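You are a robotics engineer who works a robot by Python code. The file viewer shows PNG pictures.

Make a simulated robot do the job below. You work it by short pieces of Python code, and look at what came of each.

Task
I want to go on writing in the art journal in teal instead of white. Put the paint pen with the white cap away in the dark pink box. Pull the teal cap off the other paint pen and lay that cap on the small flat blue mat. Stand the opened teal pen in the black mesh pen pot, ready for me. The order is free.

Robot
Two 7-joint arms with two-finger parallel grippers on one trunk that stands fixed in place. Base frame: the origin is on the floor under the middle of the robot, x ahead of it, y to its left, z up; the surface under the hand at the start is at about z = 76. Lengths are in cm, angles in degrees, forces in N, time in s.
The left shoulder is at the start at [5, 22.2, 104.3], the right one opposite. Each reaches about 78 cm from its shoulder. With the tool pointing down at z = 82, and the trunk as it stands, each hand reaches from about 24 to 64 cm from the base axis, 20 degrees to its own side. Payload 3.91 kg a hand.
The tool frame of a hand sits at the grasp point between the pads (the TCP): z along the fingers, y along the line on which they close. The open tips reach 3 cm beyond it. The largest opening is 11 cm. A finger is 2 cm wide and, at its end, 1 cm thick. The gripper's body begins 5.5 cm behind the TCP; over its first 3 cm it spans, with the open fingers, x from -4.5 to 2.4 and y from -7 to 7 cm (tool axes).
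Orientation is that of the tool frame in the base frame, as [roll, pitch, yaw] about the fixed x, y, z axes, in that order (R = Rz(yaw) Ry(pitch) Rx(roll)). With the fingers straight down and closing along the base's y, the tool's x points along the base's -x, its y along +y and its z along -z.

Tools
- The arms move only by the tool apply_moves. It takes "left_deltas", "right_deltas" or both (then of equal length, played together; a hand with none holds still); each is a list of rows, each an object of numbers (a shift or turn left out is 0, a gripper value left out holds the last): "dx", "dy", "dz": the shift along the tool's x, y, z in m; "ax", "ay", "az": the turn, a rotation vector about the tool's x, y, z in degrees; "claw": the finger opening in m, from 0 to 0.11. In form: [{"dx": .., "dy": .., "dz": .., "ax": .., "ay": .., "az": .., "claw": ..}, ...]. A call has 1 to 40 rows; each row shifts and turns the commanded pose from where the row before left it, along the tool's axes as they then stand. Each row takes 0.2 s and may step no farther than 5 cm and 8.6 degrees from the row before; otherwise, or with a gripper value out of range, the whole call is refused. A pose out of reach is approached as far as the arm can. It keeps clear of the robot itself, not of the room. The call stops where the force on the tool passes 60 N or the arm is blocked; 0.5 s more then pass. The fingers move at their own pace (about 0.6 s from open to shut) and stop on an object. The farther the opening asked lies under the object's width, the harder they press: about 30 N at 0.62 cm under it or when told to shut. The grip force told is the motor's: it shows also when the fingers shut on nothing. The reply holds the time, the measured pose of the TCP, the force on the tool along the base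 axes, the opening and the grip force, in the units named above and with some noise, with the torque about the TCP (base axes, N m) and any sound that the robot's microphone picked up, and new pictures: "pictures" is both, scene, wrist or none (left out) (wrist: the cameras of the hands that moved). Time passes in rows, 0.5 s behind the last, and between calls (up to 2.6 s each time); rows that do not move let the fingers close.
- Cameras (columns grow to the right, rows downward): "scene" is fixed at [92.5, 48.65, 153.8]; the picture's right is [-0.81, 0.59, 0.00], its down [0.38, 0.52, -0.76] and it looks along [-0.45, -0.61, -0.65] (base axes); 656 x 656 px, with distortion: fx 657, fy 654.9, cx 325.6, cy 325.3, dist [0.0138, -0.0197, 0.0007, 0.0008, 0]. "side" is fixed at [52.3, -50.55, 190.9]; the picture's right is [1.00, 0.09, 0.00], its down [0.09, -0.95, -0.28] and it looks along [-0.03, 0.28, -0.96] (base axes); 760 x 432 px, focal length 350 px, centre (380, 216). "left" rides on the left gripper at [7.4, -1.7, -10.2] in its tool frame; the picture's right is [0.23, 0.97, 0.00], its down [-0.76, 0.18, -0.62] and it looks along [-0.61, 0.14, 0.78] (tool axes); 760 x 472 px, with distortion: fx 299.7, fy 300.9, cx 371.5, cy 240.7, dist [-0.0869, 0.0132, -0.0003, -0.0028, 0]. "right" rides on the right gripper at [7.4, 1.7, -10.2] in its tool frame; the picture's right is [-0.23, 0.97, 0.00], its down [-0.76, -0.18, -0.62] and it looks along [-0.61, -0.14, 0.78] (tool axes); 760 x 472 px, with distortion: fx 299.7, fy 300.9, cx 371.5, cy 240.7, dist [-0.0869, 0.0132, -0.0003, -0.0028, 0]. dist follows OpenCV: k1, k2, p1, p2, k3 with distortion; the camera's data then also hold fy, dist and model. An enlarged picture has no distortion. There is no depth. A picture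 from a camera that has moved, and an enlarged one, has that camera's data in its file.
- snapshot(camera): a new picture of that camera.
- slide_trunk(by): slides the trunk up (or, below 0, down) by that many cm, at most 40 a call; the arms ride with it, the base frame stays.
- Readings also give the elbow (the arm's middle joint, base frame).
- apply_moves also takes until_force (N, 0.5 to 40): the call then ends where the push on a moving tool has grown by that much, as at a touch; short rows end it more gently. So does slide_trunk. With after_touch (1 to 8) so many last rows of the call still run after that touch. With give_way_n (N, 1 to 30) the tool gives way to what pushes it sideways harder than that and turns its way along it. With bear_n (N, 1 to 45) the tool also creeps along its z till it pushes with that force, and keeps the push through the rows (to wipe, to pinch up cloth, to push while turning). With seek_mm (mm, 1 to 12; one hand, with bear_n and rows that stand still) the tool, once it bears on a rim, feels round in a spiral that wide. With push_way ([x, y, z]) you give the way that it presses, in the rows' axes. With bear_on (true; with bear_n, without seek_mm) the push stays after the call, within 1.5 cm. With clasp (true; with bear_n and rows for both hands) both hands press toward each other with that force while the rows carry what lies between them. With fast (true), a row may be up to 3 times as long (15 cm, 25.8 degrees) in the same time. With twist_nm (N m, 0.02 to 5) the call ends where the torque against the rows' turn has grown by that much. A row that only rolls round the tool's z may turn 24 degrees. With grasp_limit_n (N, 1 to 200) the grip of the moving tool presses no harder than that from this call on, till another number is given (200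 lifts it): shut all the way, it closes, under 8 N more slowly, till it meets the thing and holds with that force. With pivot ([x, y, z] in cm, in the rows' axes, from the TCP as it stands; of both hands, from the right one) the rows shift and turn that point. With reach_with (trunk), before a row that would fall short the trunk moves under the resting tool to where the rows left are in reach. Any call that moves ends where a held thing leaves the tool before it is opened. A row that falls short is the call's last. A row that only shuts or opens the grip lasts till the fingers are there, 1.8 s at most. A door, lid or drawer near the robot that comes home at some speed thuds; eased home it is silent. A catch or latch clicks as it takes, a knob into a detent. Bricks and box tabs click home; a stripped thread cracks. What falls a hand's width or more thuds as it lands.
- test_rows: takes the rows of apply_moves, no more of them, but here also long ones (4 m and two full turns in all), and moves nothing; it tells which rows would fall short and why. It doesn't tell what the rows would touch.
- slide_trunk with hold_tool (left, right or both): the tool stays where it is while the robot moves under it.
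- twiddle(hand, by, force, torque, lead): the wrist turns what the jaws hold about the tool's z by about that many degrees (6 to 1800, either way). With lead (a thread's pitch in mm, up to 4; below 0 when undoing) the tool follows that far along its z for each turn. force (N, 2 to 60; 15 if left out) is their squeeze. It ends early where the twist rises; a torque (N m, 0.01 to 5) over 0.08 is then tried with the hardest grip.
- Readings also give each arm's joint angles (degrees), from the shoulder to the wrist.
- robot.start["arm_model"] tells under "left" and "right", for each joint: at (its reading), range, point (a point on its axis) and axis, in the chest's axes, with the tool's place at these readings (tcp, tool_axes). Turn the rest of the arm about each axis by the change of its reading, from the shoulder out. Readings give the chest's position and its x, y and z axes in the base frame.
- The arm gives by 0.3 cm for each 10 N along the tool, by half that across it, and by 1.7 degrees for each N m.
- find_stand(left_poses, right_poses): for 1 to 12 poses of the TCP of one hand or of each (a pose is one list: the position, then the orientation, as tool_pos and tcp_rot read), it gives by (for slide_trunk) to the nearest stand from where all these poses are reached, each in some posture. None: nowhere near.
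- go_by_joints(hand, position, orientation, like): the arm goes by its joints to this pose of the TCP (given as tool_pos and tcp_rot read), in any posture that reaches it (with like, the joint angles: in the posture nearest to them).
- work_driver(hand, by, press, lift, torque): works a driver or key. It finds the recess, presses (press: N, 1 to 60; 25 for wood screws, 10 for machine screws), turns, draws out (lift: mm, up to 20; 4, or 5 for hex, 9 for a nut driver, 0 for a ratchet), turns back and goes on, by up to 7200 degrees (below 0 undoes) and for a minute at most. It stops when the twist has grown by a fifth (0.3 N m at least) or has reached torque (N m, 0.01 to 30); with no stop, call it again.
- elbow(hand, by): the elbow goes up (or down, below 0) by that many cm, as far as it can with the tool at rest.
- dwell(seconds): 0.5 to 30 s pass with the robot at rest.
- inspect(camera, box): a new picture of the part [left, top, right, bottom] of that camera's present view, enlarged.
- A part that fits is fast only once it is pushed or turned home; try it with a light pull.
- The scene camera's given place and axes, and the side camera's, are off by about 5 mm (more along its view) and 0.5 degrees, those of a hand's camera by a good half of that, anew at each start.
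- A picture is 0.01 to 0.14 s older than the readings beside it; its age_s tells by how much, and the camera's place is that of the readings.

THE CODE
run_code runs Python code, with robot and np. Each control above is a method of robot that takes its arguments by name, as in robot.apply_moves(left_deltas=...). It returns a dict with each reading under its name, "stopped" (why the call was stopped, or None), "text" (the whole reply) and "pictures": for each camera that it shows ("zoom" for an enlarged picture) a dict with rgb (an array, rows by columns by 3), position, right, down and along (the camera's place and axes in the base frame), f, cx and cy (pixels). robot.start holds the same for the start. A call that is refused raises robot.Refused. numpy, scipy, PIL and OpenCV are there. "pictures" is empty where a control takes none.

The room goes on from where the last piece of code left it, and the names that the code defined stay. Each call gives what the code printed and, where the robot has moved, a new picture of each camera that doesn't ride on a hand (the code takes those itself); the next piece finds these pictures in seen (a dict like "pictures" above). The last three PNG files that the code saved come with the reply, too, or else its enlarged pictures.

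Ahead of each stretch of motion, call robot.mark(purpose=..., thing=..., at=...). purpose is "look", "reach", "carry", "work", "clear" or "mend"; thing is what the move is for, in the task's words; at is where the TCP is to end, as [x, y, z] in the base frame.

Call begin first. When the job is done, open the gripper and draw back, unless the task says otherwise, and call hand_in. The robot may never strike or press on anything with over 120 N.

Request:
begin()

```text
The code runs in /workdir/runs/start0.
time_s: 0.0
left_tool_pos: [40.26, 1.3, 113.69]
left_tcp_rot: [-180.0, 0.0, -179.8]
left_ft_force: [-0.8, -0.8, 0.1]
left_moment: [-0.01, 0.01, -0.02]
left_width: 11.02
left_gripper_force: 0.0
left_joint angles: [120.4, 9.1, -76.6, 71.1, 115.0, -115.2, 71.3]
left_elbow: [30.26, 24.99, 119.49]
right_tool_pos: [34.74, -30.97, 111.5]
right_tcp_rot: [180.0, 0.1, -179.9]
right_ft_force: [-0.6, -0.6, -0.3]
right_moment: [-0.01, -0.04, 0.01]
right_width: 10.99
right_gripper_force: 0.1
right_joint angles: [144.9, 60.7, -107.6, 100.4, -57.6, 115.2, -137.0]
right_elbow: [14.68, -47.47, 117.29]
trunk travel left (down, up): [-28.5, 19.8]
chest position: [-0.03, 0.06, 104.23]
chest axes: [[1.0, 0.0002, 0.0], [-0.0002, 1.0, 0.0], [0.0, 0.0, 1.0]]
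at 0 s; pictures: scene, side
```

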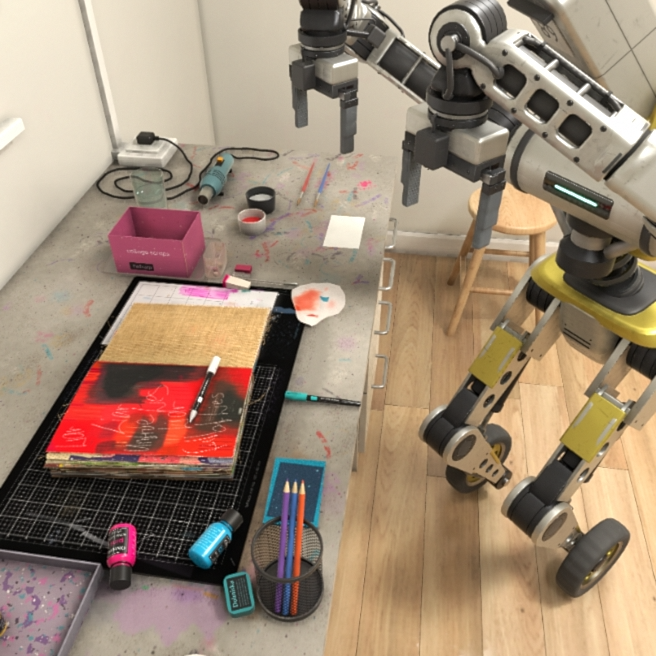

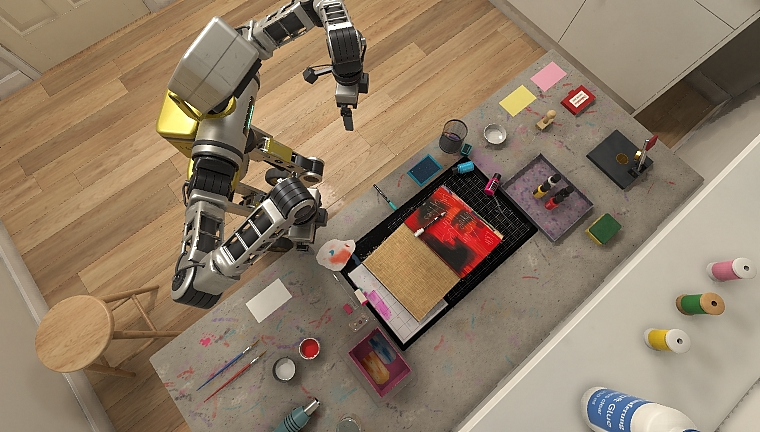

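```python
print(robot.start.keys())
print(robot.start['arm_model'])
for k,v in robot.start['pictures'].items():
    print(k,{a:b for a,b in v.items() if a!='rgb'})
from PIL import Image
def save(p,name): Image.fromarray(np.asarray(p['rgb']).astype(np.uint8)).save(name)
Z={}
def zoom(cam,box,name):
    r=robot.inspect(camera=cam,box=box); p=r['pictures']['zoom']; Z[name]=p; save(p,name+'.png'); print(name,p['rgb'].shape,{a:b for a,b in p.items() if a!='rgb'}); return p
zoom('scene',[270,350,380,460],'s_teal')
zoom('scene',[150,335,260,445],'s_white')
zoom('side',[355,165,455,250],'d_pens')
```

```text
dict_keys(['stopped', 'text', 'time_s', 'left_tool_pos', 'left_tcp_rot', 'left_ft_force', 'left_moment', 'left_width', 'left_gripper_force', 'left_joint angles', 'left_elbow', 'right_tool_pos', 'right_tcp_rot', 'right_ft_force', 'right_moment', 'right_width', 'right_gripper_force', 'right_joint angles', 'right_elbow', 'trunk travel left (down, up)', 'chest position', 'chest axes', 'pictures', 'arm_model'])
{'left': {'at': [120.42, 9.14, -76.58, 71.09, 115.03, -115.17, 71.31], 'range': [[-66.0, 170.0], [-23.0, 147.0], [-147.0, 147.0], [2.0, 144.0], [-164.0, 164.0], [-115.0, 115.0], [-172.0, 172.0]], 'point': [[5.0, 15.78, 0.0], [5.0, 22.22, 0.0], [12.6, 23.64, 4.46], [30.37, 25.03, 15.43], [34.65, 18.05, 20.12], [40.34, 1.27, 28.45], [40.34, 1.27, 22.95]], 'axis': [[0.0, -1.0, 0.0], [-0.5063, 0.0, 0.8624], [-0.8514, -0.1588, -0.4999], [0.5242, -0.2292, -0.8202], [-0.2908, 0.8571, -0.4253], [-0.947, -0.3212, 0.0002], [0.0002, 0.0001, 1.0]], 'slides': [False, False, False, False, False, False, False], 'tcp': [40.34, 1.27, 9.45], 'tool_axes': [[-1.0, -0.0007, 0.0002], [-0.0007, 1.0, -0.0001], [-0.0002, -0.0001, -1.0]]}, 'right': {'at': [144.87, 60.67, -107.57, 100.43, -57.56, 115.16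, -137.02], 'range': [[-66.0, 170.0], [-23.0, 147.0], [-147.0, 147.0], [2.0, 144.0], [-164.0, 164.0], [-115.0, 115.0], [-172.0, 172.0]], 'point': [[5.0, -15.78, 0.0], [5.0, -22.22, 0.0], [7.52, -30.01, 3.58], [14.84, -47.24, 12.93], [21.76, -43.1, 17.82], [34.73, -31.01, 26.15], [34.73, -31.01, 20.65]], 'axis': [[0.0, -1.0, 0.0], [0.8178, 0.0, -0.5755], [0.2819, -0.8718, 0.4005], [-0.6282, 0.1478, 0.7639], [0.6622, 0.617, 0.4252], [-0.6817, 0.7316, 0.0001], [0.0, 0.0001, -1.0]], 'slides': [False, False, False, False, False, False, False], 'tcp': [34.73, -31.01, 7.15], 'tool_axes': [[-1.0, 0.0001, 0.0], [0.0001, 1.0, 0.0001], [0.0, 0.0001, -1.0]]}}
scene {'position': array([ 92.5 ,  48.65, 153.8 ]), 'right': array([-0.807 ,  0.5906,  0.    ]), 'down': array([ 0.3835,  0.5239, -0.7606]), 'along': array([-0.4492, -0.6137, -0.6493]), 'f': 657.0, 'cx': 325.6, 'cy': 325.3, 'fy': 654.9, 'dist': array([ 0.0138, -0.0197,  0.0007,  0.0008,  0.    ]), 'model': 'radial', 'age_s': 0.078}
right {'position': array([ 27.42, -29.23, 121.63]), 'right': array([2.270e-01, 9.739e-01, 8.000e-04]), 'down': array([ 0.7618, -0.1781,  0.6228]), 'along': array([ 0.6066, -0.1408, -0.7824]), 'f': 299.7, 'cx': 371.5, 'cy': 240.7, 'fy': 300.9, 'dist': array([-0.0869,  0.0132, -0.0003, -0.0028,  0.    ]), 'model': 'radial', 'age_s': 0.024}
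left {'position': array([ 33.  ,  -0.48, 123.94]), 'right': array([-0.2281,  0.9736,  0.001 ]), 'down': array([0.7618, 0.1779, 0.6229]), 'along': array([ 0.6062,  0.1429, -0.7824]), 'f': 299.7, 'cx': 371.5, 'cy': 240.7, 'fy': 300.9, 'dist': array([-0.0869,  0.0132, -0.0003, -0.0028,  0.    ]), 'model': 'radial', 'age_s': 0.043}
side {'position': array([ 52.3 , -50.55, 190.9 ]), 'right': array([0.9955, 0.0946, 0.    ]), 'down': array([ 0.0907, -0.9548, -0.2832]), 'along': array([-0.0268,  0.2819, -0.9591]), 'f': 350.5, 'cx': 380.0, 'cy': 216.0, 'age_s': 0.067}
s_teal (656, 656, 3) {'position': array([ 92.5 ,  48.65, 153.8 ]), 'right': array([-0.807 ,  0.5906,  0.    ]), 'down': array([ 0.3835,  0.5239, -0.7606]), 'along': array([-0.4492, -0.6137, -0.6493]), 'f': 3911.5, 'cx': 331.5, 'cy': -147.8, 'age_s': 0.078}
s_white (656, 656, 3) {'position': array([ 92.5 ,  48.65, 153.8 ]), 'right': array([-0.807 ,  0.5906,  0.    ]), 'down': array([ 0.3835,  0.5239, -0.7606]), 'along': array([-0.4492, -0.6137, -0.6493]), 'f': 3908.6, 'cx': 1045.1, 'cy': -57.7, 'age_s': 0.078}
d_pens (432, 760, 3) {'position': array([ 52.3 , -50.55, 190.9 ]), 'right': array([0.9955, 0.0946, 0.    ]), 'down': array([ 0.0907, -0.9548, -0.2832]), 'along': array([-0.0268,  0.2819, -0.9591]), 'f': 1781.5, 'cx': 252.9, 'cy': 259.2, 'age_s': 0.067}
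at 0 s; pictures: s_teal.png, s_white.png, d_pens.png
```

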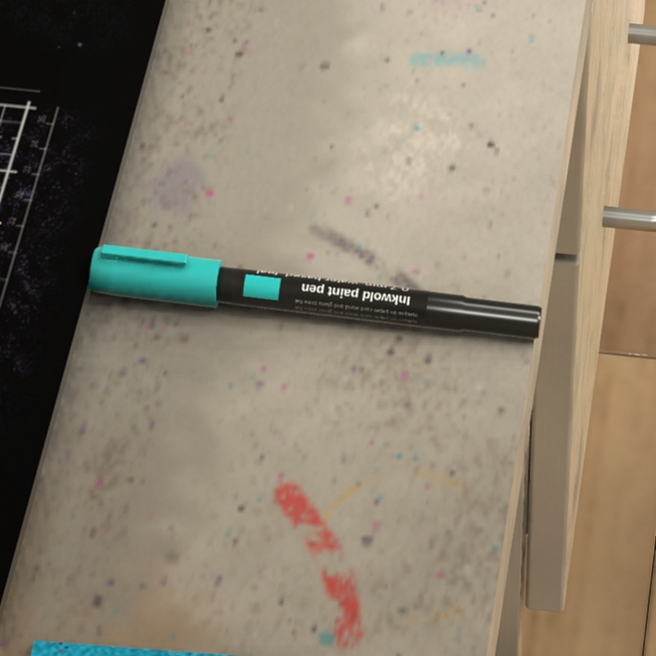

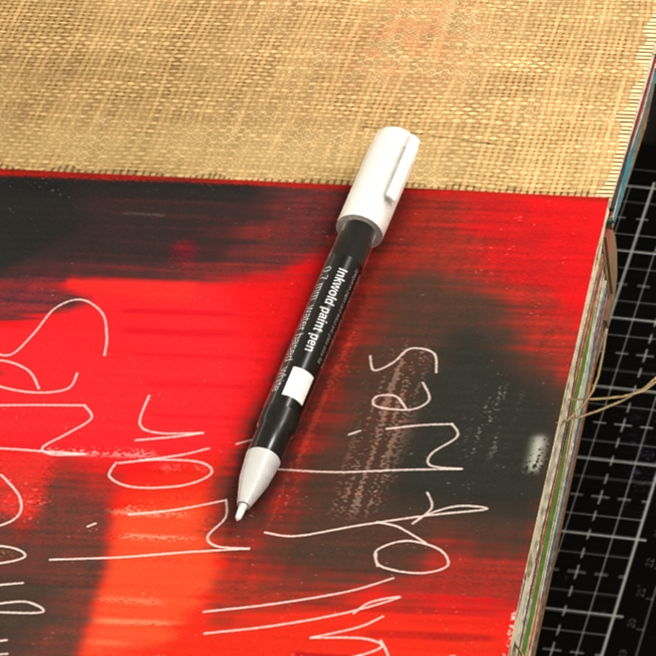

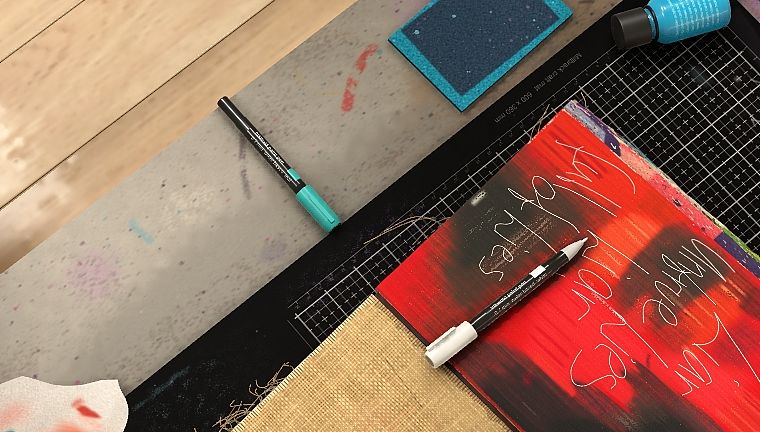

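```python
zoom('scene',[200,445,385,630],'s_pot')
zoom('side',[395,110,505,190],'d_pot')
zoom('side',[330,315,430,405],'d_box')
```

```text
s_pot (656, 656, 3) {'position': array([ 92.5 ,  48.65, 153.8 ]), 'right': array([-0.807 ,  0.5906,  0.    ]), 'down': array([ 0.3835,  0.5239, -0.7606]), 'along': array([-0.4492, -0.6137, -0.6493]), 'f': 2331.8, 'cx': 445.5, 'cy': -425.8, 'age_s': 0.078}
d_pot (432, 760, 3) {'position': array([ 52.3 , -50.55, 190.9 ]), 'right': array([0.9955, 0.0946, 0.    ]), 'down': array([ 0.0907, -0.9548, -0.2832]), 'along': array([-0.0268,  0.2819, -0.9591]), 'f': 1892.8, 'cx': 2.0, 'cy': 572.4, 'age_s': 0.067}
d_box (432, 760, 3) {'position': array([ 52.3 , -50.55, 190.9 ]), 'right': array([0.9955, 0.0946, 0.    ]), 'down': array([ 0.0907, -0.9548, -0.2832]), 'along': array([-0.0268,  0.2819, -0.9591]), 'f': 1682.5, 'cx': 380.0, 'cy': -475.2, 'age_s': 0.067}
at 0 s; pictures: s_pot.png, d_pot.png, d_box.png
```

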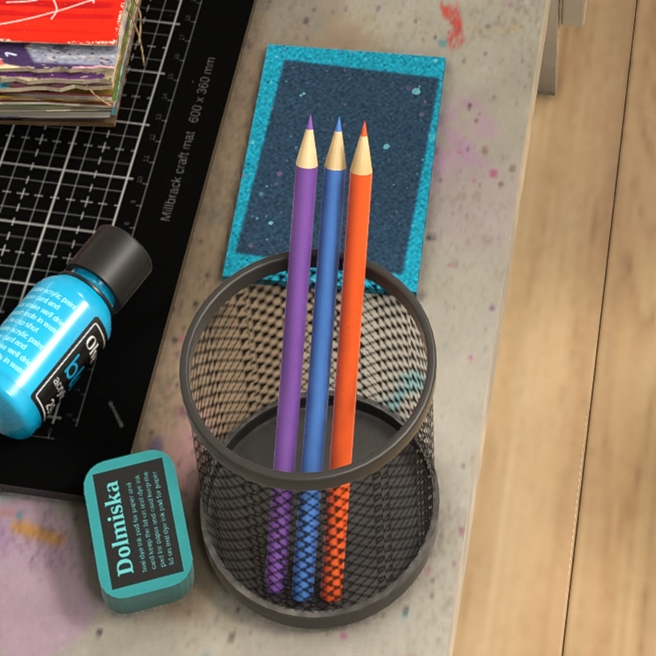

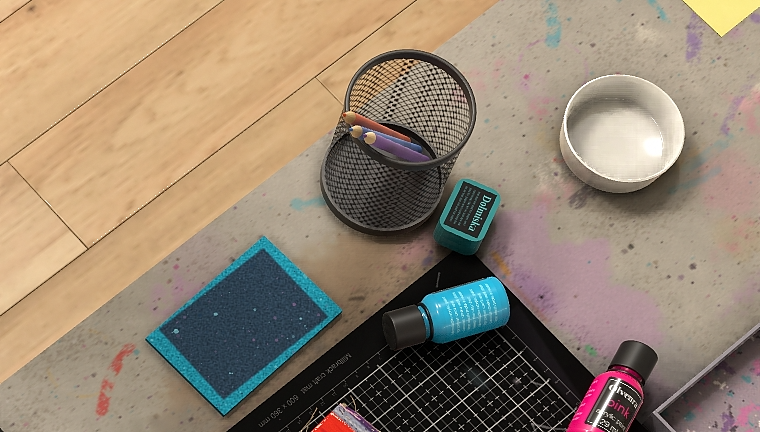

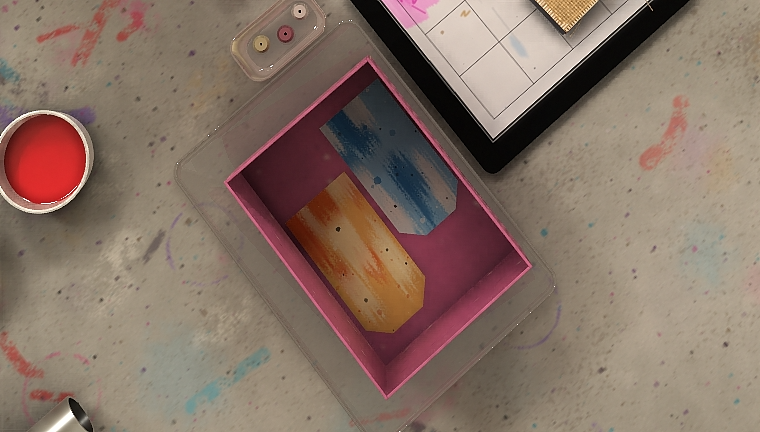

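```python
zoom('scene',[95,165,235,305],'s_box')
save(robot.start['pictures']['left'],'l0.png');save(robot.start['pictures']['right'],'r0.png')
```

```text
s_box (656, 656, 3) {'position': array([ 92.5 ,  48.65, 153.8 ]), 'right': array([-0.807 ,  0.5906,  0.    ]), 'down': array([ 0.3835,  0.5239, -0.7606]), 'along': array([-0.4492, -0.6137, -0.6493]), 'f': 3070.7, 'cx': 1078.1, 'cy': 751.3, 'age_s': 0.078}
at 0 s; pictures: s_box.png, l0.png, r0.png
```

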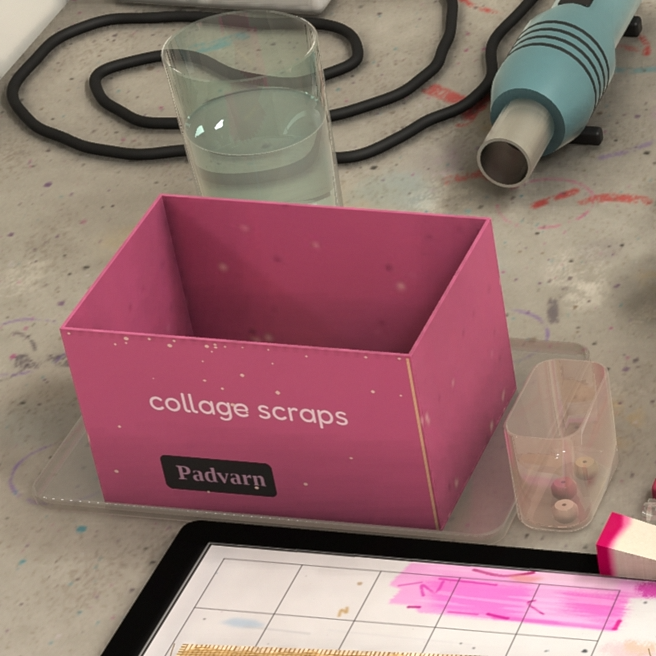

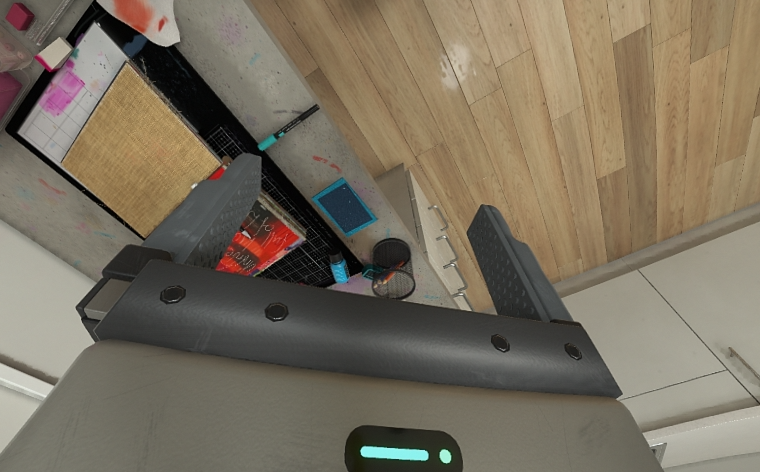

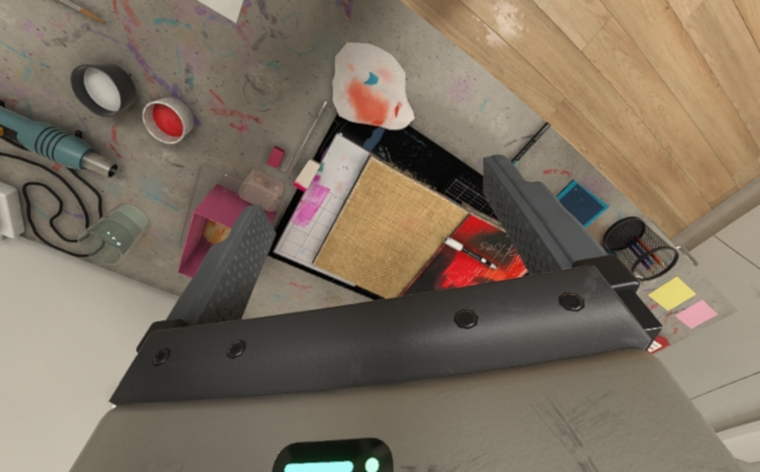

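```python
import cv2
def ray(p,uv):
    u,v=uv
    if 'dist' in p:
        K=np.array([[p['f'],0,p['cx']],[0,p['fy'],p['cy']],[0,0,1.]])
        x,y=cv2.undistortPoints(np.array([[[u,v]]],float),K,np.array(p['dist']))[0,0]
    else:
        x=(u-p['cx'])/p['f'];y=(v-p['cy'])/p.get('fy',p['f'])
    d=np.array(p['along'])+x*np.array(p['right'])+y*np.array(p['down'])
    return np.array(p['position'],float),d/np.linalg.norm(d)
def onz(p,uv,z):
    o,d=ray(p,uv);return o+d*(z-o[2])/d[2]
def tri(*obs):
    A=np.zeros((3,3));b=np.zeros(3);R=[]
    for p,uv in obs:
        if isinstance(p,str):p=Z[p]
        o,d=ray(p,uv);M=np.eye(3)-np.outer(d,d);A+=M;b+=M@o;R.append((o,M))
    x=np.linalg.solve(A,b)
    return x.round(2),[round(float(np.linalg.norm(M@(x-o))),2) for o,M in R]
def proj(p,X):
    if isinstance(p,str):p=Z[p]
    d=np.array(X,float)-p['position'];z=d@p['along'];x=d@p['right']/z;y=d@p['down']/z
    if 'dist' in p:
        k1,k2,p1,p2,k3=p['dist'];r2=x*x+y*y;s=1+k1*r2+k2*r2*r2+k3*r2**3
        x,y=x*s+2*p1*x*y+p2*(r2+2*x*x),y*s+p1*(r2+2*y*y)+2*p2*x*y
    return np.array([p['cx']+p['f']*x,p['cy']+p.get('fy',p['f'])*y])
zoom('left',[225,90,350,168],'l_teal')
zoom('left',[295,170,455,310],'l_pot')
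zoom('right',[410,215,535,292],'r_white')
print('teal tail',tri(('s_teal',(540,322)),('d_pens',(221,100))))
print('teal cap end',tri(('s_teal',(91,270)),('d_pens',(334,227))))
print('teal cap mouth',tri(('s_teal',(218,284)),('d_pens',(302,191))))
print('white tip',tri(('s_white',(239,519)),('d_pens',(588,238))))
print('white cap end',tri(('s_white',(398,135)),('d_pens',(429,357))))
print('white cap mouth',tri(('s_white',(360,231)),('d_pens',(472,328))))
for a,b in [((163,196),(387,398)),((490,219),(225,183)),((410,355),(369,58)),((61,329),(531,266))]:
    print('box',tri(('s_box',a),('d_box',b)))
for a,b in [((267,44),(223,414)),((445,57),(146,340)),((223,276),(341,312)),((418,293),(263,236))]:
    print('mat',tri(('s_pot',a),('d_pot',b)))
for a,b in [((310,114),(364,136)),((339,115),(351,131)),((364,120),(343,116))]:
    print('pencil',tri(('s_pot',a),('d_pot',b)))
```

```text
l_teal (473, 760, 3) {'position': array([ 33.  ,  -0.48, 123.94]), 'right': array([-0.2281,  0.9736,  0.001 ]), 'down': array([0.7618, 0.1779, 0.6229]), 'along': array([ 0.6062,  0.1429, -0.7824]), 'f': 1698.3, 'cx': 871.6, 'cy': 884.8, 'age_s': 0.043}
l_pot (473, 760, 3) {'position': array([ 33.  ,  -0.48, 123.94]), 'right': array([-0.2281,  0.9736,  0.001 ]), 'down': array([0.7618, 0.1779, 0.6229]), 'along': array([ 0.6062,  0.1429, -0.7824]), 'f': 1002.8, 'cx': 367.2, 'cy': 238.5, 'age_s': 0.043}
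r_white (473, 760, 3) {'position': array([ 27.42, -29.23, 121.63]), 'right': array([2.270e-01, 9.739e-01, 8.000e-04]), 'down': array([ 0.7618, -0.1781,  0.6228]), 'along': array([ 0.6066, -0.1408, -0.7824]), 'f': 1743.8, 'cx': -224.8, 'cy': 159.3, 'age_s': 0.024}
teal tail (array([45.82, -5.69, 76.3 ]), [0.01, 0.01])
teal cap end (array([ 54.43, -14.2 ,  76.47]), [0.11, 0.11])
teal cap mouth (array([ 51.99, -11.81,  76.42]), [0.04, 0.04])
white tip (array([ 70.72, -14.65,  80.56]), [0.02, 0.02])
white cap end (array([ 61.04, -23.73,  81.25]), [0.13, 0.13])
white cap mouth (array([ 63.58, -21.46,  80.89]), [0.04, 0.04])
box (array([ 54.74, -71.1 ,  84.48]), [0.1, 0.1])
box (array([ 44.15, -60.55,  84.67]), [0.11, 0.11])
box (array([ 51.93, -52.74,  84.77]), [0.1, 0.1])
box (array([ 62.51, -63.39,  84.51]), [0.16, 0.16])
mat (array([62.42, -4.85, 76.16]), [0.08, 0.08])
mat (array([ 5.695e+01, -5.000e-02,  7.608e+01]), [0.06, 0.06])
mat (array([69.7 ,  3.21, 75.9 ]), [0.03, 0.03])
mat (array([64.21,  8.21, 75.98]), [0.02, 0.02])
pencil (array([68.36,  8.06, 90.2 ]), [0.02, 0.02])
pencil (array([67.56,  8.48, 89.96]), [0.07, 0.07])
pencil (array([67.05,  9.29, 90.18]), [0.02, 0.02])
at 0 s; pictures: l_teal.png, l_pot.png, r_white.png
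```

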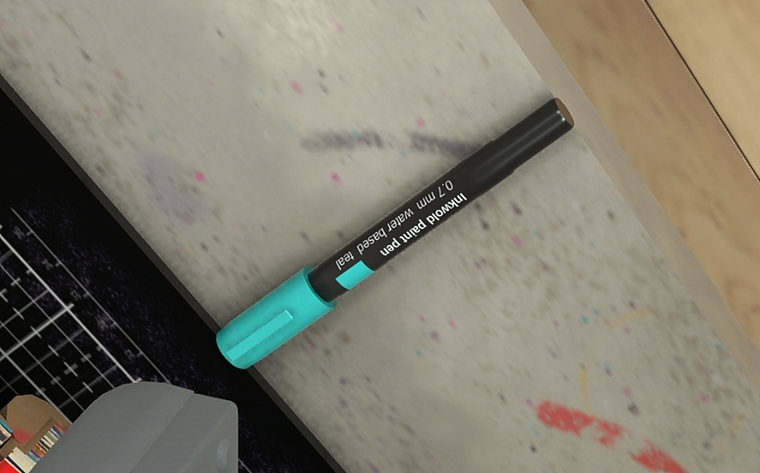

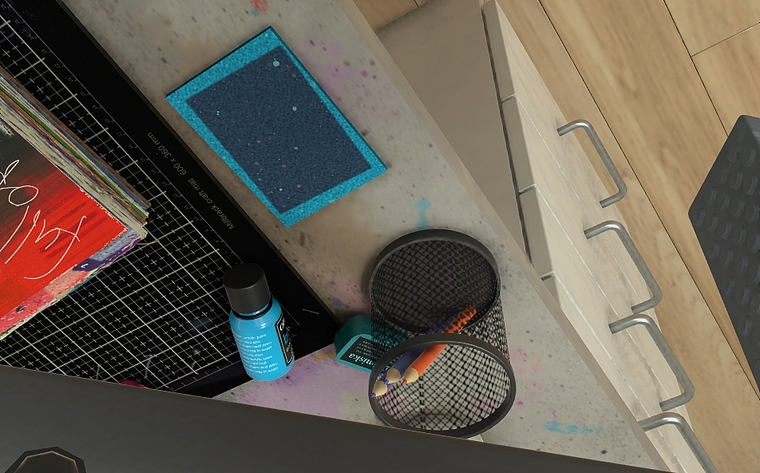

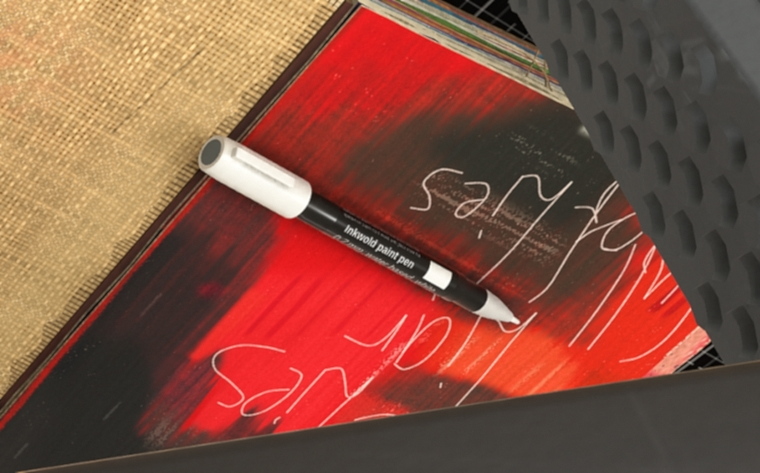

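```python
print('teal tail',tri(('s_teal',(540,322)),('d_pens',(221,100)),('l_teal',(564,112))))
print('teal cap end',tri(('s_teal',(91,270)),('d_pens',(334,227)),('l_teal',(231,350))))
print('teal cap mouth',tri(('s_teal',(218,284)),('d_pens',(302,191)),('l_teal',(320,287))))
print('white tip',tri(('s_white',(239,519)),('d_pens',(588,238)),('r_white',(520,322))))
print('white cap end',tri(('s_white',(398,137)),('d_pens',(429,357)),('r_white',(210,153))))
print('white cap mouth',tri(('s_white',(360,231)),('d_pens',(472,328)),('r_white',(299,200))))
for a,b,c in [((267,44),(223,414),(166,97)),((445,57),(146,340),(272,27)),((223,276),(341,312),(287,227)),((418,293),(263,236),(387,169))]:
    print('mat',tri(('s_pot',a),('d_pot',b),('l_pot',c)))
for a,b,c in [((310,114),(364,136),(372,397)),((339,115),(351,131),(387,384)),((364,120),(343,116),(405,384))]:
    print('pencil',tri(('s_pot',a),('d_pot',b),('l_pot',c)))
print('pink dot',tri(('s_teal',(209,193)),('l_teal',(200,177))))
from scipy.optimize import least_squares
def fitc(obs,x0):
    def f(x):
        return [np.linalg.norm(onz(Z[n],uv,x[2])[:2]-x[:2])-x[3] for n,L in obs for uv in L]
    s=least_squares(f,x0);return s.x.round(2),np.abs(s.fun).max()
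print('rim outer',fitc([('s_pot',[(180,375),(437,370),(310,489),(290,252),(214,290),(410,302),(405,448),(215,453)]),('d_pot',[(408,49),(477,110),(344,104),(415,170),(460,68),(365,62)]),('l_pot',[(440,333),(516,390),(369,393),(442,438)])],[72,13,85,4]))
print('base outer',fitc([('s_pot',[(320,627),(439,510),(200,520),(410,585),(235,595)]),('d_pot',[(320,180),(385,236),(340,220)]),('l_pot',[(432,229),(500,275),(369,280)])],[72,13,76,4]))
# diameters
for n,X,px in [('s_teal',[52,-11.8,76.4],48),('s_teal',[50,-10,76.4],36),('s_teal',[46,-6,76.4],33)]:
    p=Z[n];print(px/p['f']*((np.array(X)-p['position'])@p['along']))
print(robot.start['text'])
import inspect as I
print([m for m in dir(robot) if not m.startswith('_')])
```

```text
teal tail (array([46.05, -5.61, 76.58]), [0.14, 0.27, 0.31])
teal cap end (array([ 54.58, -14.09,  76.69]), [0.06, 0.29, 0.25])
teal cap mouth (array([ 52.17, -11.7 ,  76.66]), [0.06, 0.27, 0.27])
white tip (array([ 70.8 , -14.64,  80.8 ]), [0.15, 0.16, 0.21])
white cap end (array([ 61.12, -23.8 ,  81.34]), [0.15, 0.23, 0.24])
white cap mouth (array([ 63.68, -21.43,  81.14]), [0.14, 0.17, 0.21])
mat (array([62.53, -4.78, 76.39]), [0.06, 0.23, 0.2])
mat (array([5.709e+01, 6.000e-02, 7.634e+01]), [0.11, 0.25, 0.25])
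mat (array([69.83,  3.26, 76.27]), [0.13, 0.28, 0.28])
mat (array([64.36,  8.19, 76.31]), [0.19, 0.2, 0.26])
pencil (array([68.42,  8.09, 90.37]), [0.08, 0.13, 0.13])
pencil (array([67.62,  8.56, 90.13]), [0.08, 0.19, 0.16])
pencil (array([67.13,  9.36, 90.39]), [0.06, 0.18, 0.17])
pink dot (array([ 50.26, -14.87,  76.38]), [0.05, 0.05])
rim outer (array([72.07, 13.11, 85.45,  4.19]), np.float64(0.18334713042563333))
base outer (array([72.02, 13.11, 76.25,  4.19]), np.float64(0.31146831643116135))
1.2952156666240573
0.9695134091780647
0.883169302058034
time_s: 0.0
left_tool_pos: [40.26, 1.3, 113.69]
left_tcp_rot: [-180.0, 0.0, -179.8]
left_ft_force: [-0.8, -0.8, 0.1]
left_moment: [-0.01, 0.01, -0.02]
left_width: 11.02
left_gripper_force: 0.0
left_joint angles: [120.4, 9.1, -76.6, 71.1, 115.0, -115.2, 71.3]
left_elbow: [30.26, 24.99, 119.49]
right_tool_pos: [34.74, -30.97, 111.5]
right_tcp_rot: [180.0, 0.1, -179.9]
right_ft_force: [-0.6, -0.6, -0.3]
right_moment: [-0.01, -0.04, 0.01]
right_width: 10.99
right_gripper_force: 0.1
right_joint angles: [144.9, 60.7, -107.6, 100.4, -57.6, 115.2, -137.0]
right_elbow: [14.68, -47.47, 117.29]
trunk travel left (down, up): [-28.5, 19.8]
chest position: [-0.03, 0.06, 104.23]
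chest axes: [[1.0, 0.0002, 0.0], [-0.0002, 1.0, 0.0], [0.0, 0.0, 1.0]]
['Refused', 'start']
at 0 s; pictures: none, as the robot has not moved
```

```python
zoom('scene',[360,60,560,260],'s_lg')
zoom('scene',[245,0,405,160],'s_rg')
zoom('side',[280,20,400,140],'d_lg')
```

```text
s_lg (656, 656, 3) {'position': array([ 92.5 ,  48.65, 153.8 ]), 'right': array([-0.807 ,  0.5906,  0.    ]), 'down': array([ 0.3835,  0.5239, -0.7606]), 'along': array([-0.4492, -0.6137, -0.6493]), 'f': 2150.1, 'cx': -110.8, 'cy': 870.1, 'age_s': 0.078}
s_rg (656, 656, 3) {'position': array([ 92.5 ,  48.65, 153.8 ]), 'right': array([-0.807 ,  0.5906,  0.    ]), 'down': array([ 0.3835,  0.5239, -0.7606]), 'along': array([-0.4492, -0.6137, -0.6493]), 'f': 2689.0, 'cx': 330.6, 'cy': 1334.2, 'age_s': 0.078}
d_lg (432, 760, 3) {'position': array([ 52.3 , -50.55, 190.9 ]), 'right': array([0.9955, 0.0946, 0.    ]), 'down': array([ 0.0907, -0.9548, -0.2832]), 'along': array([-0.0268,  0.2819, -0.9591]), 'f': 1261.9, 'cx': 524.0, 'cy': 705.6, 'age_s': 0.067}
at 0 s; pictures: s_lg.png, s_rg.png, d_lg.png
```

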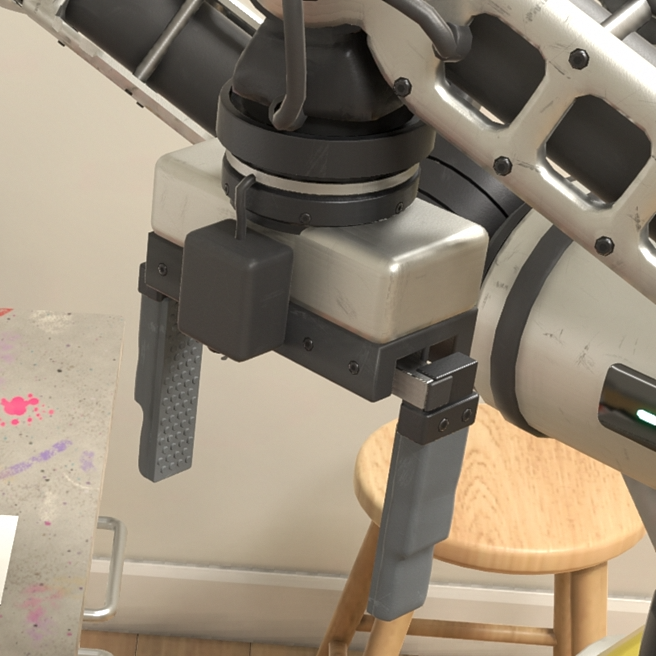

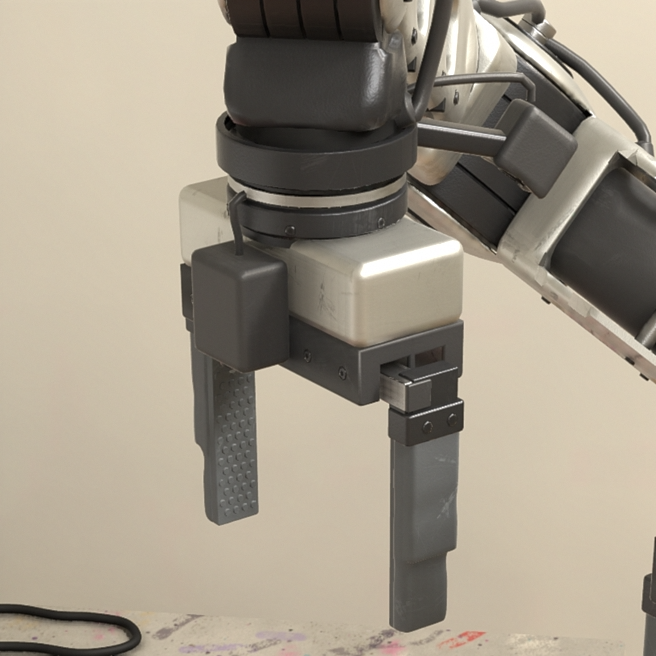

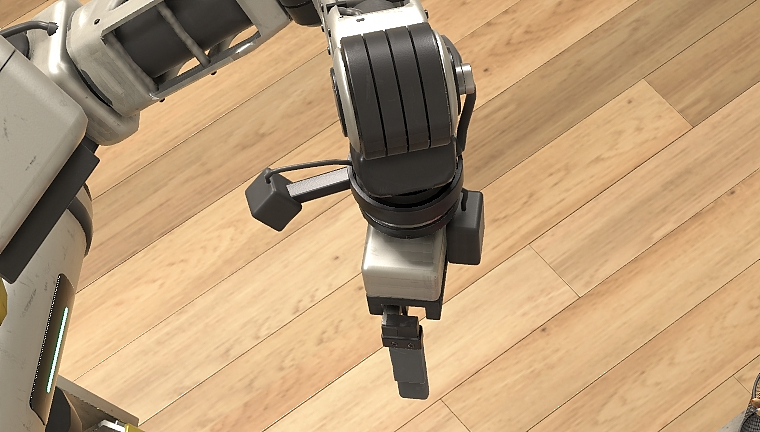

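```python
from scipy.spatial.transform import Rotation as Ro, Slerp
def RM(rpy): return Ro.from_euler('xyz',rpy,degrees=True).as_matrix()
def RPY(R): return Ro.from_matrix(R).as_euler('xyz',degrees=True)
def boxes(w,hand):
    h=w/2;s=-1 if hand=='left' else 1
    B=[]
    for g in (1,-1):
        B.append(((-1,1),tuple(sorted((g*h,g*(h+1.0)))),(0,3)))
        B.append(((-1.3,1.3),tuple(sorted((g*h,g*(h+1.3)))),(-5.5,0)))
    B.append(((-2.4,2.4),(-6,6),(-10.5,-5.5)))
    B.append(((-4.5,-2.4),(-1.8,1.8),(-10.5,-6)))
    B.append(((-3.6,3.6),(-3.6,3.6),(-22.5,-10.5)))
    B.append(((6,10),(s*1.9-1.8,s*1.9+1.8),(-13.3,-9.2)))
    return B
def drawbox(img,p,P,R,B,col=(0,255,0)):
    for b in B:
        C=[(x,y,z) for x in b[0] for y in b[1] for z in b[2]]
        U=[proj(p,P+R@np.array(c)) for c in C]
        for i in range(8):
            for k in (1,2,4):
                if not i&k: cv2.line(img,tuple(int(round(t)) for t in U[i]),tuple(int(round(t)) for t in U[i|k]),col,1,cv2.LINE_AA)
S=robot.start
for n,h in (('s_lg','left'),('s_rg','right'),('d_lg','left')):
    img=np.ascontiguousarray(Z[n]['rgb']).astype(np.uint8).copy()
    drawbox(img,Z[n],np.array(S[h+'_tool_pos']),RM(S[h+'_tcp_rot']),boxes(11,h))
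    Image.fromarray(img).save('o_'+n+'.png')
```

```text
at 0 s; pictures: o_s_lg.png, o_s_rg.png, o_d_lg.png
```

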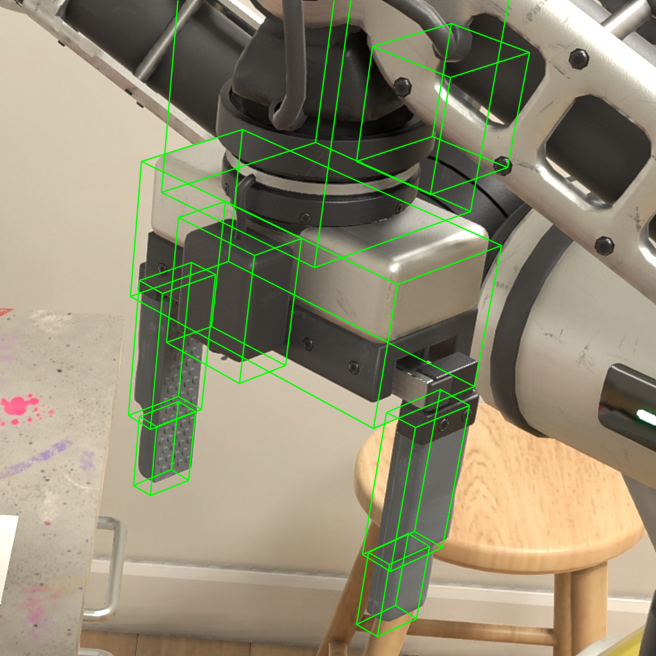

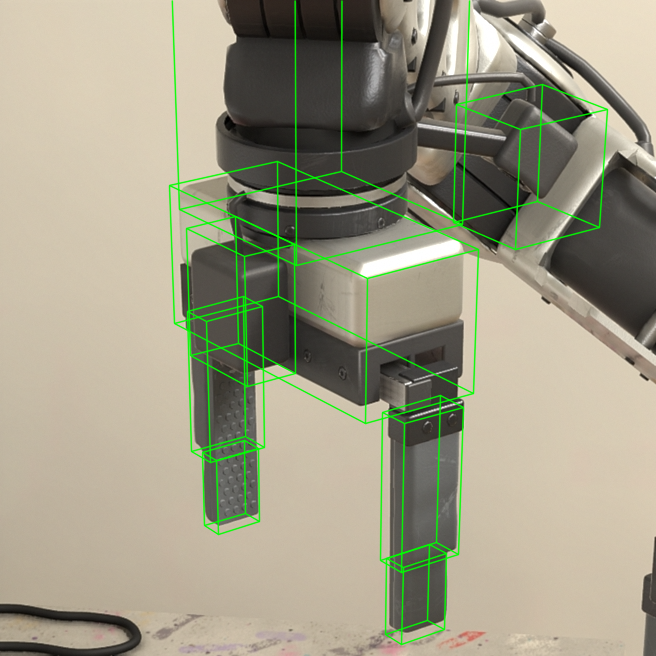

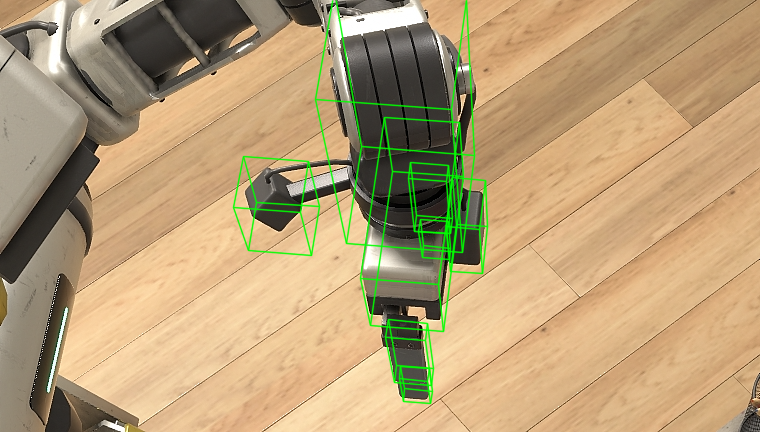

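```python
zoom('right',[190,185,320,266],'r_f1')
zoom('right',[450,135,580,216],'r_f2')
zoom('left',[170,135,300,216],'l_f1')
zoom('left',[430,185,560,266],'l_f2')
ims=[]
for n,h in (('r_f1','right'),('r_f2','right'),('l_f1','left'),('l_f2','left')):
    img=np.ascontiguousarray(Z[n]['rgb']).astype(np.uint8).copy()
    drawbox(img,Z[n],np.array(S[h+'_tool_pos']),RM(S[h+'_tcp_rot']),boxes(11,h)[:4])
    ims.append(img[:470])
Image.fromarray(np.hstack(ims[:2])).save('o_r.png');Image.fromarray(np.hstack(ims[2:])).save('o_l.png')
```

```text
r_f1 (473, 760, 3) {'position': array([ 27.42, -29.23, 121.63]), 'right': array([2.270e-01, 9.739e-01, 8.000e-04]), 'down': array([ 0.7618, -0.1781,  0.6228]), 'along': array([ 0.6066, -0.1408, -0.7824]), 'f': 1683.5, 'cx': 1049.8, 'cy': 323.9, 'age_s': 0.024}
r_f2 (473, 760, 3) {'position': array([ 27.42, -29.23, 121.63]), 'right': array([2.270e-01, 9.739e-01, 8.000e-04]), 'down': array([ 0.7618, -0.1781,  0.6228]), 'along': array([ 0.6066, -0.1408, -0.7824]), 'f': 1598.2, 'cx': -422.5, 'cy': 599.8, 'age_s': 0.024}
l_f1 (473, 760, 3) {'position': array([ 33.  ,  -0.48, 123.94]), 'right': array([-0.2281,  0.9736,  0.001 ]), 'down': array([0.7618, 0.1779, 0.6229]), 'along': array([ 0.6062,  0.1429, -0.7824]), 'f': 1640.9, 'cx': 1152.4, 'cy': 605.5, 'age_s': 0.043}
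l_f2 (473, 760, 3) {'position': array([ 33.  ,  -0.48, 123.94]), 'right': array([-0.2281,  0.9736,  0.001 ]), 'down': array([0.7618, 0.1779, 0.6229]), 'along': array([ 0.6062,  0.1429, -0.7824]), 'f': 1647.8, 'cx': -323.5, 'cy': 323.1, 'age_s': 0.043}
at 0 s; pictures: l_f2.png, o_r.png, o_l.png
```

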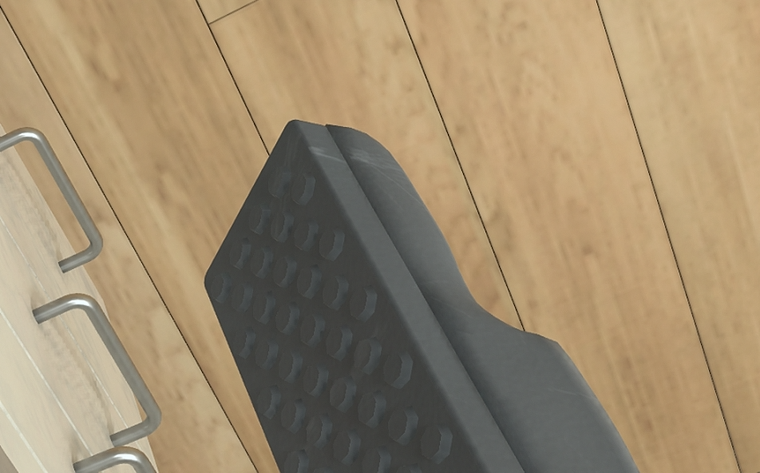

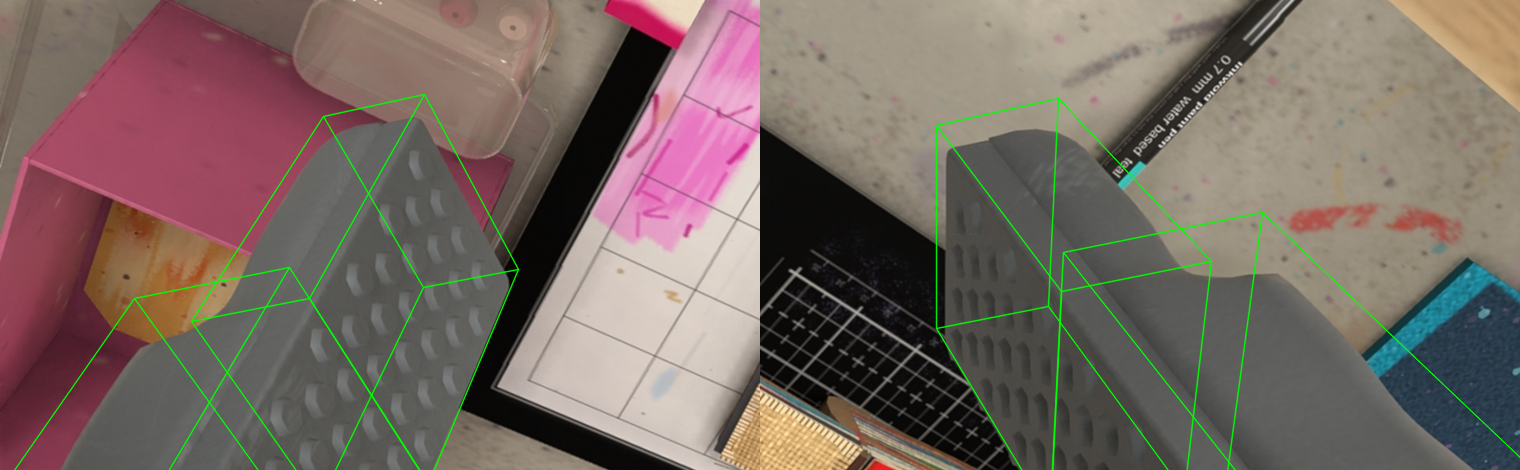

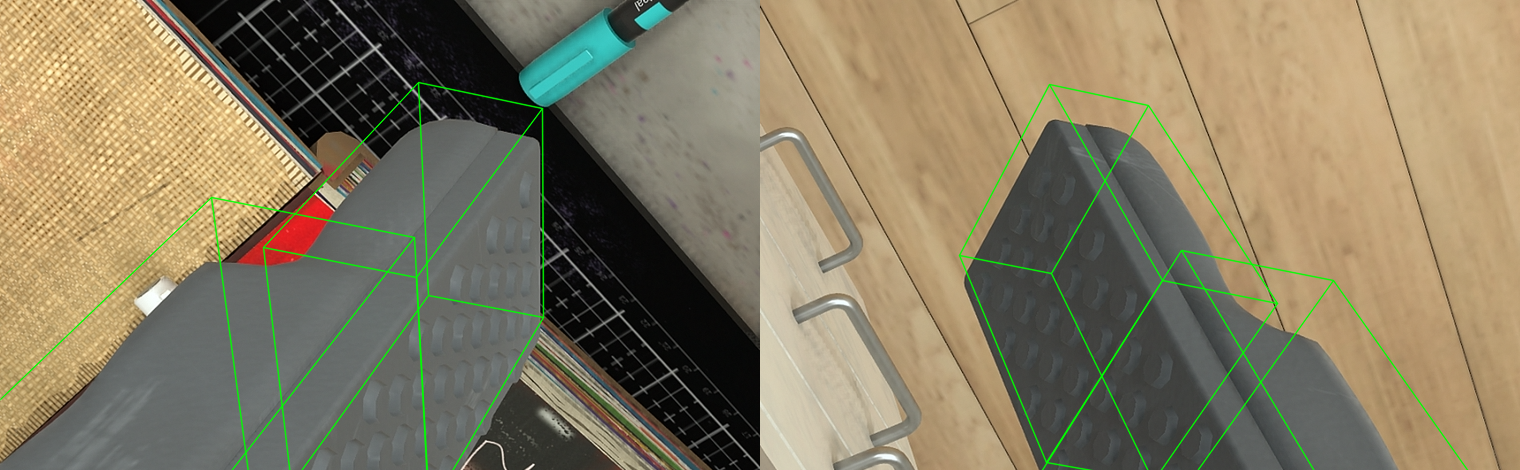

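```python
def tool_plane(p,uv,P,R,axis,val):
    o,d=ray(p,uv);o=R.T@(o-P);d=R.T@d
    return (o+d*(val-o[axis])/d[axis]).round(2)
for n,h,y,L in (('r_f1','right',-5.5,[(420,117),(511,282)]),('r_f2','right',5.5,[(187,149),(187,340)]),('l_f1','left',-5.5,[(540,139),(541,335)]),('l_f2','left',5.5,[(291,119),(203,283)])):
    for uv in L: print(n,tool_plane(Z[n],uv,np.array(S[h+'_tool_pos']),RM(S[h+'_tcp_rot']),1,y))
AM=S['arm_model']
def fk(h,q,cz=104.23,full=False):
    m=AM[h];R=np.eye(3);t=np.zeros(3);pts=[];axs=[]
    for i in range(7):
        p=np.array(m['point'][i]);a=np.array(m['axis'][i]);a=a/np.linalg.norm(a)
        pts.append(R@p+t+[0,0,cz]);axs.append(R@a)
        Ri=Ro.from_rotvec(a*np.radians(q[i]-m['at'][i])).as_matrix()
        t=R@(p-Ri@p)+t;R=R@Ri
    P=R@np.array(m['tcp'])+t+[0,0,cz];T=R@np.array(m['tool_axes']).T
    return (P,T,np.array(pts),np.array(axs)) if full else (P,T)
def ik(h,P,R,q0,cz=104.23,it=60):
    q=np.array(q0,float);rg=np.array(AM[h]['range'])
    for k in range(it):
        p,T,pts,axs=fk(h,q,cz,True)
        e=np.r_[(P-p)/20,Ro.from_matrix(R@T.T).as_rotvec()]
        if np.linalg.norm(e)<1e-3:break
        J=np.vstack([np.cross(axs,p-pts).T/20,axs.T])
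        free=np.ones(7,bool)
        for _ in range(3):
            Jf=J*free;dq=np.degrees(Jf.T@np.linalg.solve(Jf@Jf.T+1e-3*np.eye(6),e))
            bad=((q<=rg[:,0]+1e-6)&(dq<0))|((q>=rg[:,1]-1e-6)&(dq>0))
            if not bad.any():break
            free&=~bad
        dq*=min(1,10/np.abs(dq).max());q=np.clip(q+dq,rg[:,0],rg[:,1])
    return q,np.linalg.norm(e[:3])*20,np.degrees(np.linalg.norm(e[3:]))
def ori(heading,pitch,cam='up',roll=0):
    # tool z: heading, pitch below horizontal; cam 'up': tool x on the upper/forward side
    h,p=np.radians([heading,pitch]);z=np.array([np.cos(p)*np.cos(h),np.cos(p)*np.sin(h),-np.sin(p)])
    x=np.array([np.sin(p)*np.cos(h),np.sin(p)*np.sin(h),np.cos(p)])*(1 if cam=='up' else -1)
    return np.c_[x,np.cross(z,x),z]@Ro.from_euler('z',roll,degrees=True).as_matrix()
np.set_printoptions(suppress=True,precision=2,linewidth=160)
print(fk('left',S['left_joint angles']))
# pencils' feet, box floor
for a,c in [((277,592),None),((303,599),None),((331,600),None)]:
    print('foot',onz(Z['s_pot'],a,76.8))
print('orange foot',tri(('s_pot',(331,598)),('l_pot',(470,311))))
for uv in [(240,200),(369,82),(514,269),(384,370)]:
    print([onz(Z['d_box'],uv,z) for z in (76.5,)])
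print('tag corner',tri(('d_box',(288,220)),('r_f1',(111,200))))
print('box corner',tri(('s_box',(490,219)),('d_box',(225,183)),('r_f1',(25,157))))
print('glass',onz(Z['s_box'],(242,45),87),onz(S['pictures']['side'],(349,428),87),onz(Z['s_box'],(242,45),85),onz(S['pictures']['side'],(349,428),85))
```

```text
r_f1 [ 0.92 -5.5   2.74]
r_f1 [-0.99 -5.5   2.77]
r_f2 [0.91 5.5  2.69]
r_f2 [-0.94  5.5   2.67]
l_f1 [ 0.76 -5.5   2.93]
l_f1 [-1.16 -5.5   2.95]
l_f2 [0.82 5.5  2.67]
l_f2 [-1.1   5.5   2.66]
(array([ 40.34,   1.26, 113.65]), array([[-1., -0., -0.],
       [-0.,  1.,  0.],
       [ 0.,  0., -1.]]))
foot [74.96 15.09 76.8 ]
foot [74.39 15.81 76.8 ]
foot [73.65 16.39 76.8 ]
orange foot (array([73.71, 16.07, 76.69]), [0.24, 0.24])
[array([ 44.49, -62.19,  76.5 ])]
[array([ 51.94, -54.34,  76.5 ])]
[array([ 62.07, -64.57,  76.5 ])]
[array([ 54.49, -71.07,  76.5 ])]
tag corner (array([ 48.05, -62.41,  80.89]), [0.29, 0.29])
box corner (array([ 44.31, -60.41,  84.87]), [0.08, 0.25, 0.21])
glass [ 47.76 -77.39  87.  ] [ 46.79 -78.49  87.  ] [ 46.42 -81.16  85.  ] [ 46.68 -79.03  85.  ]
at 0 s; pictures: none, as the robot has not moved
```

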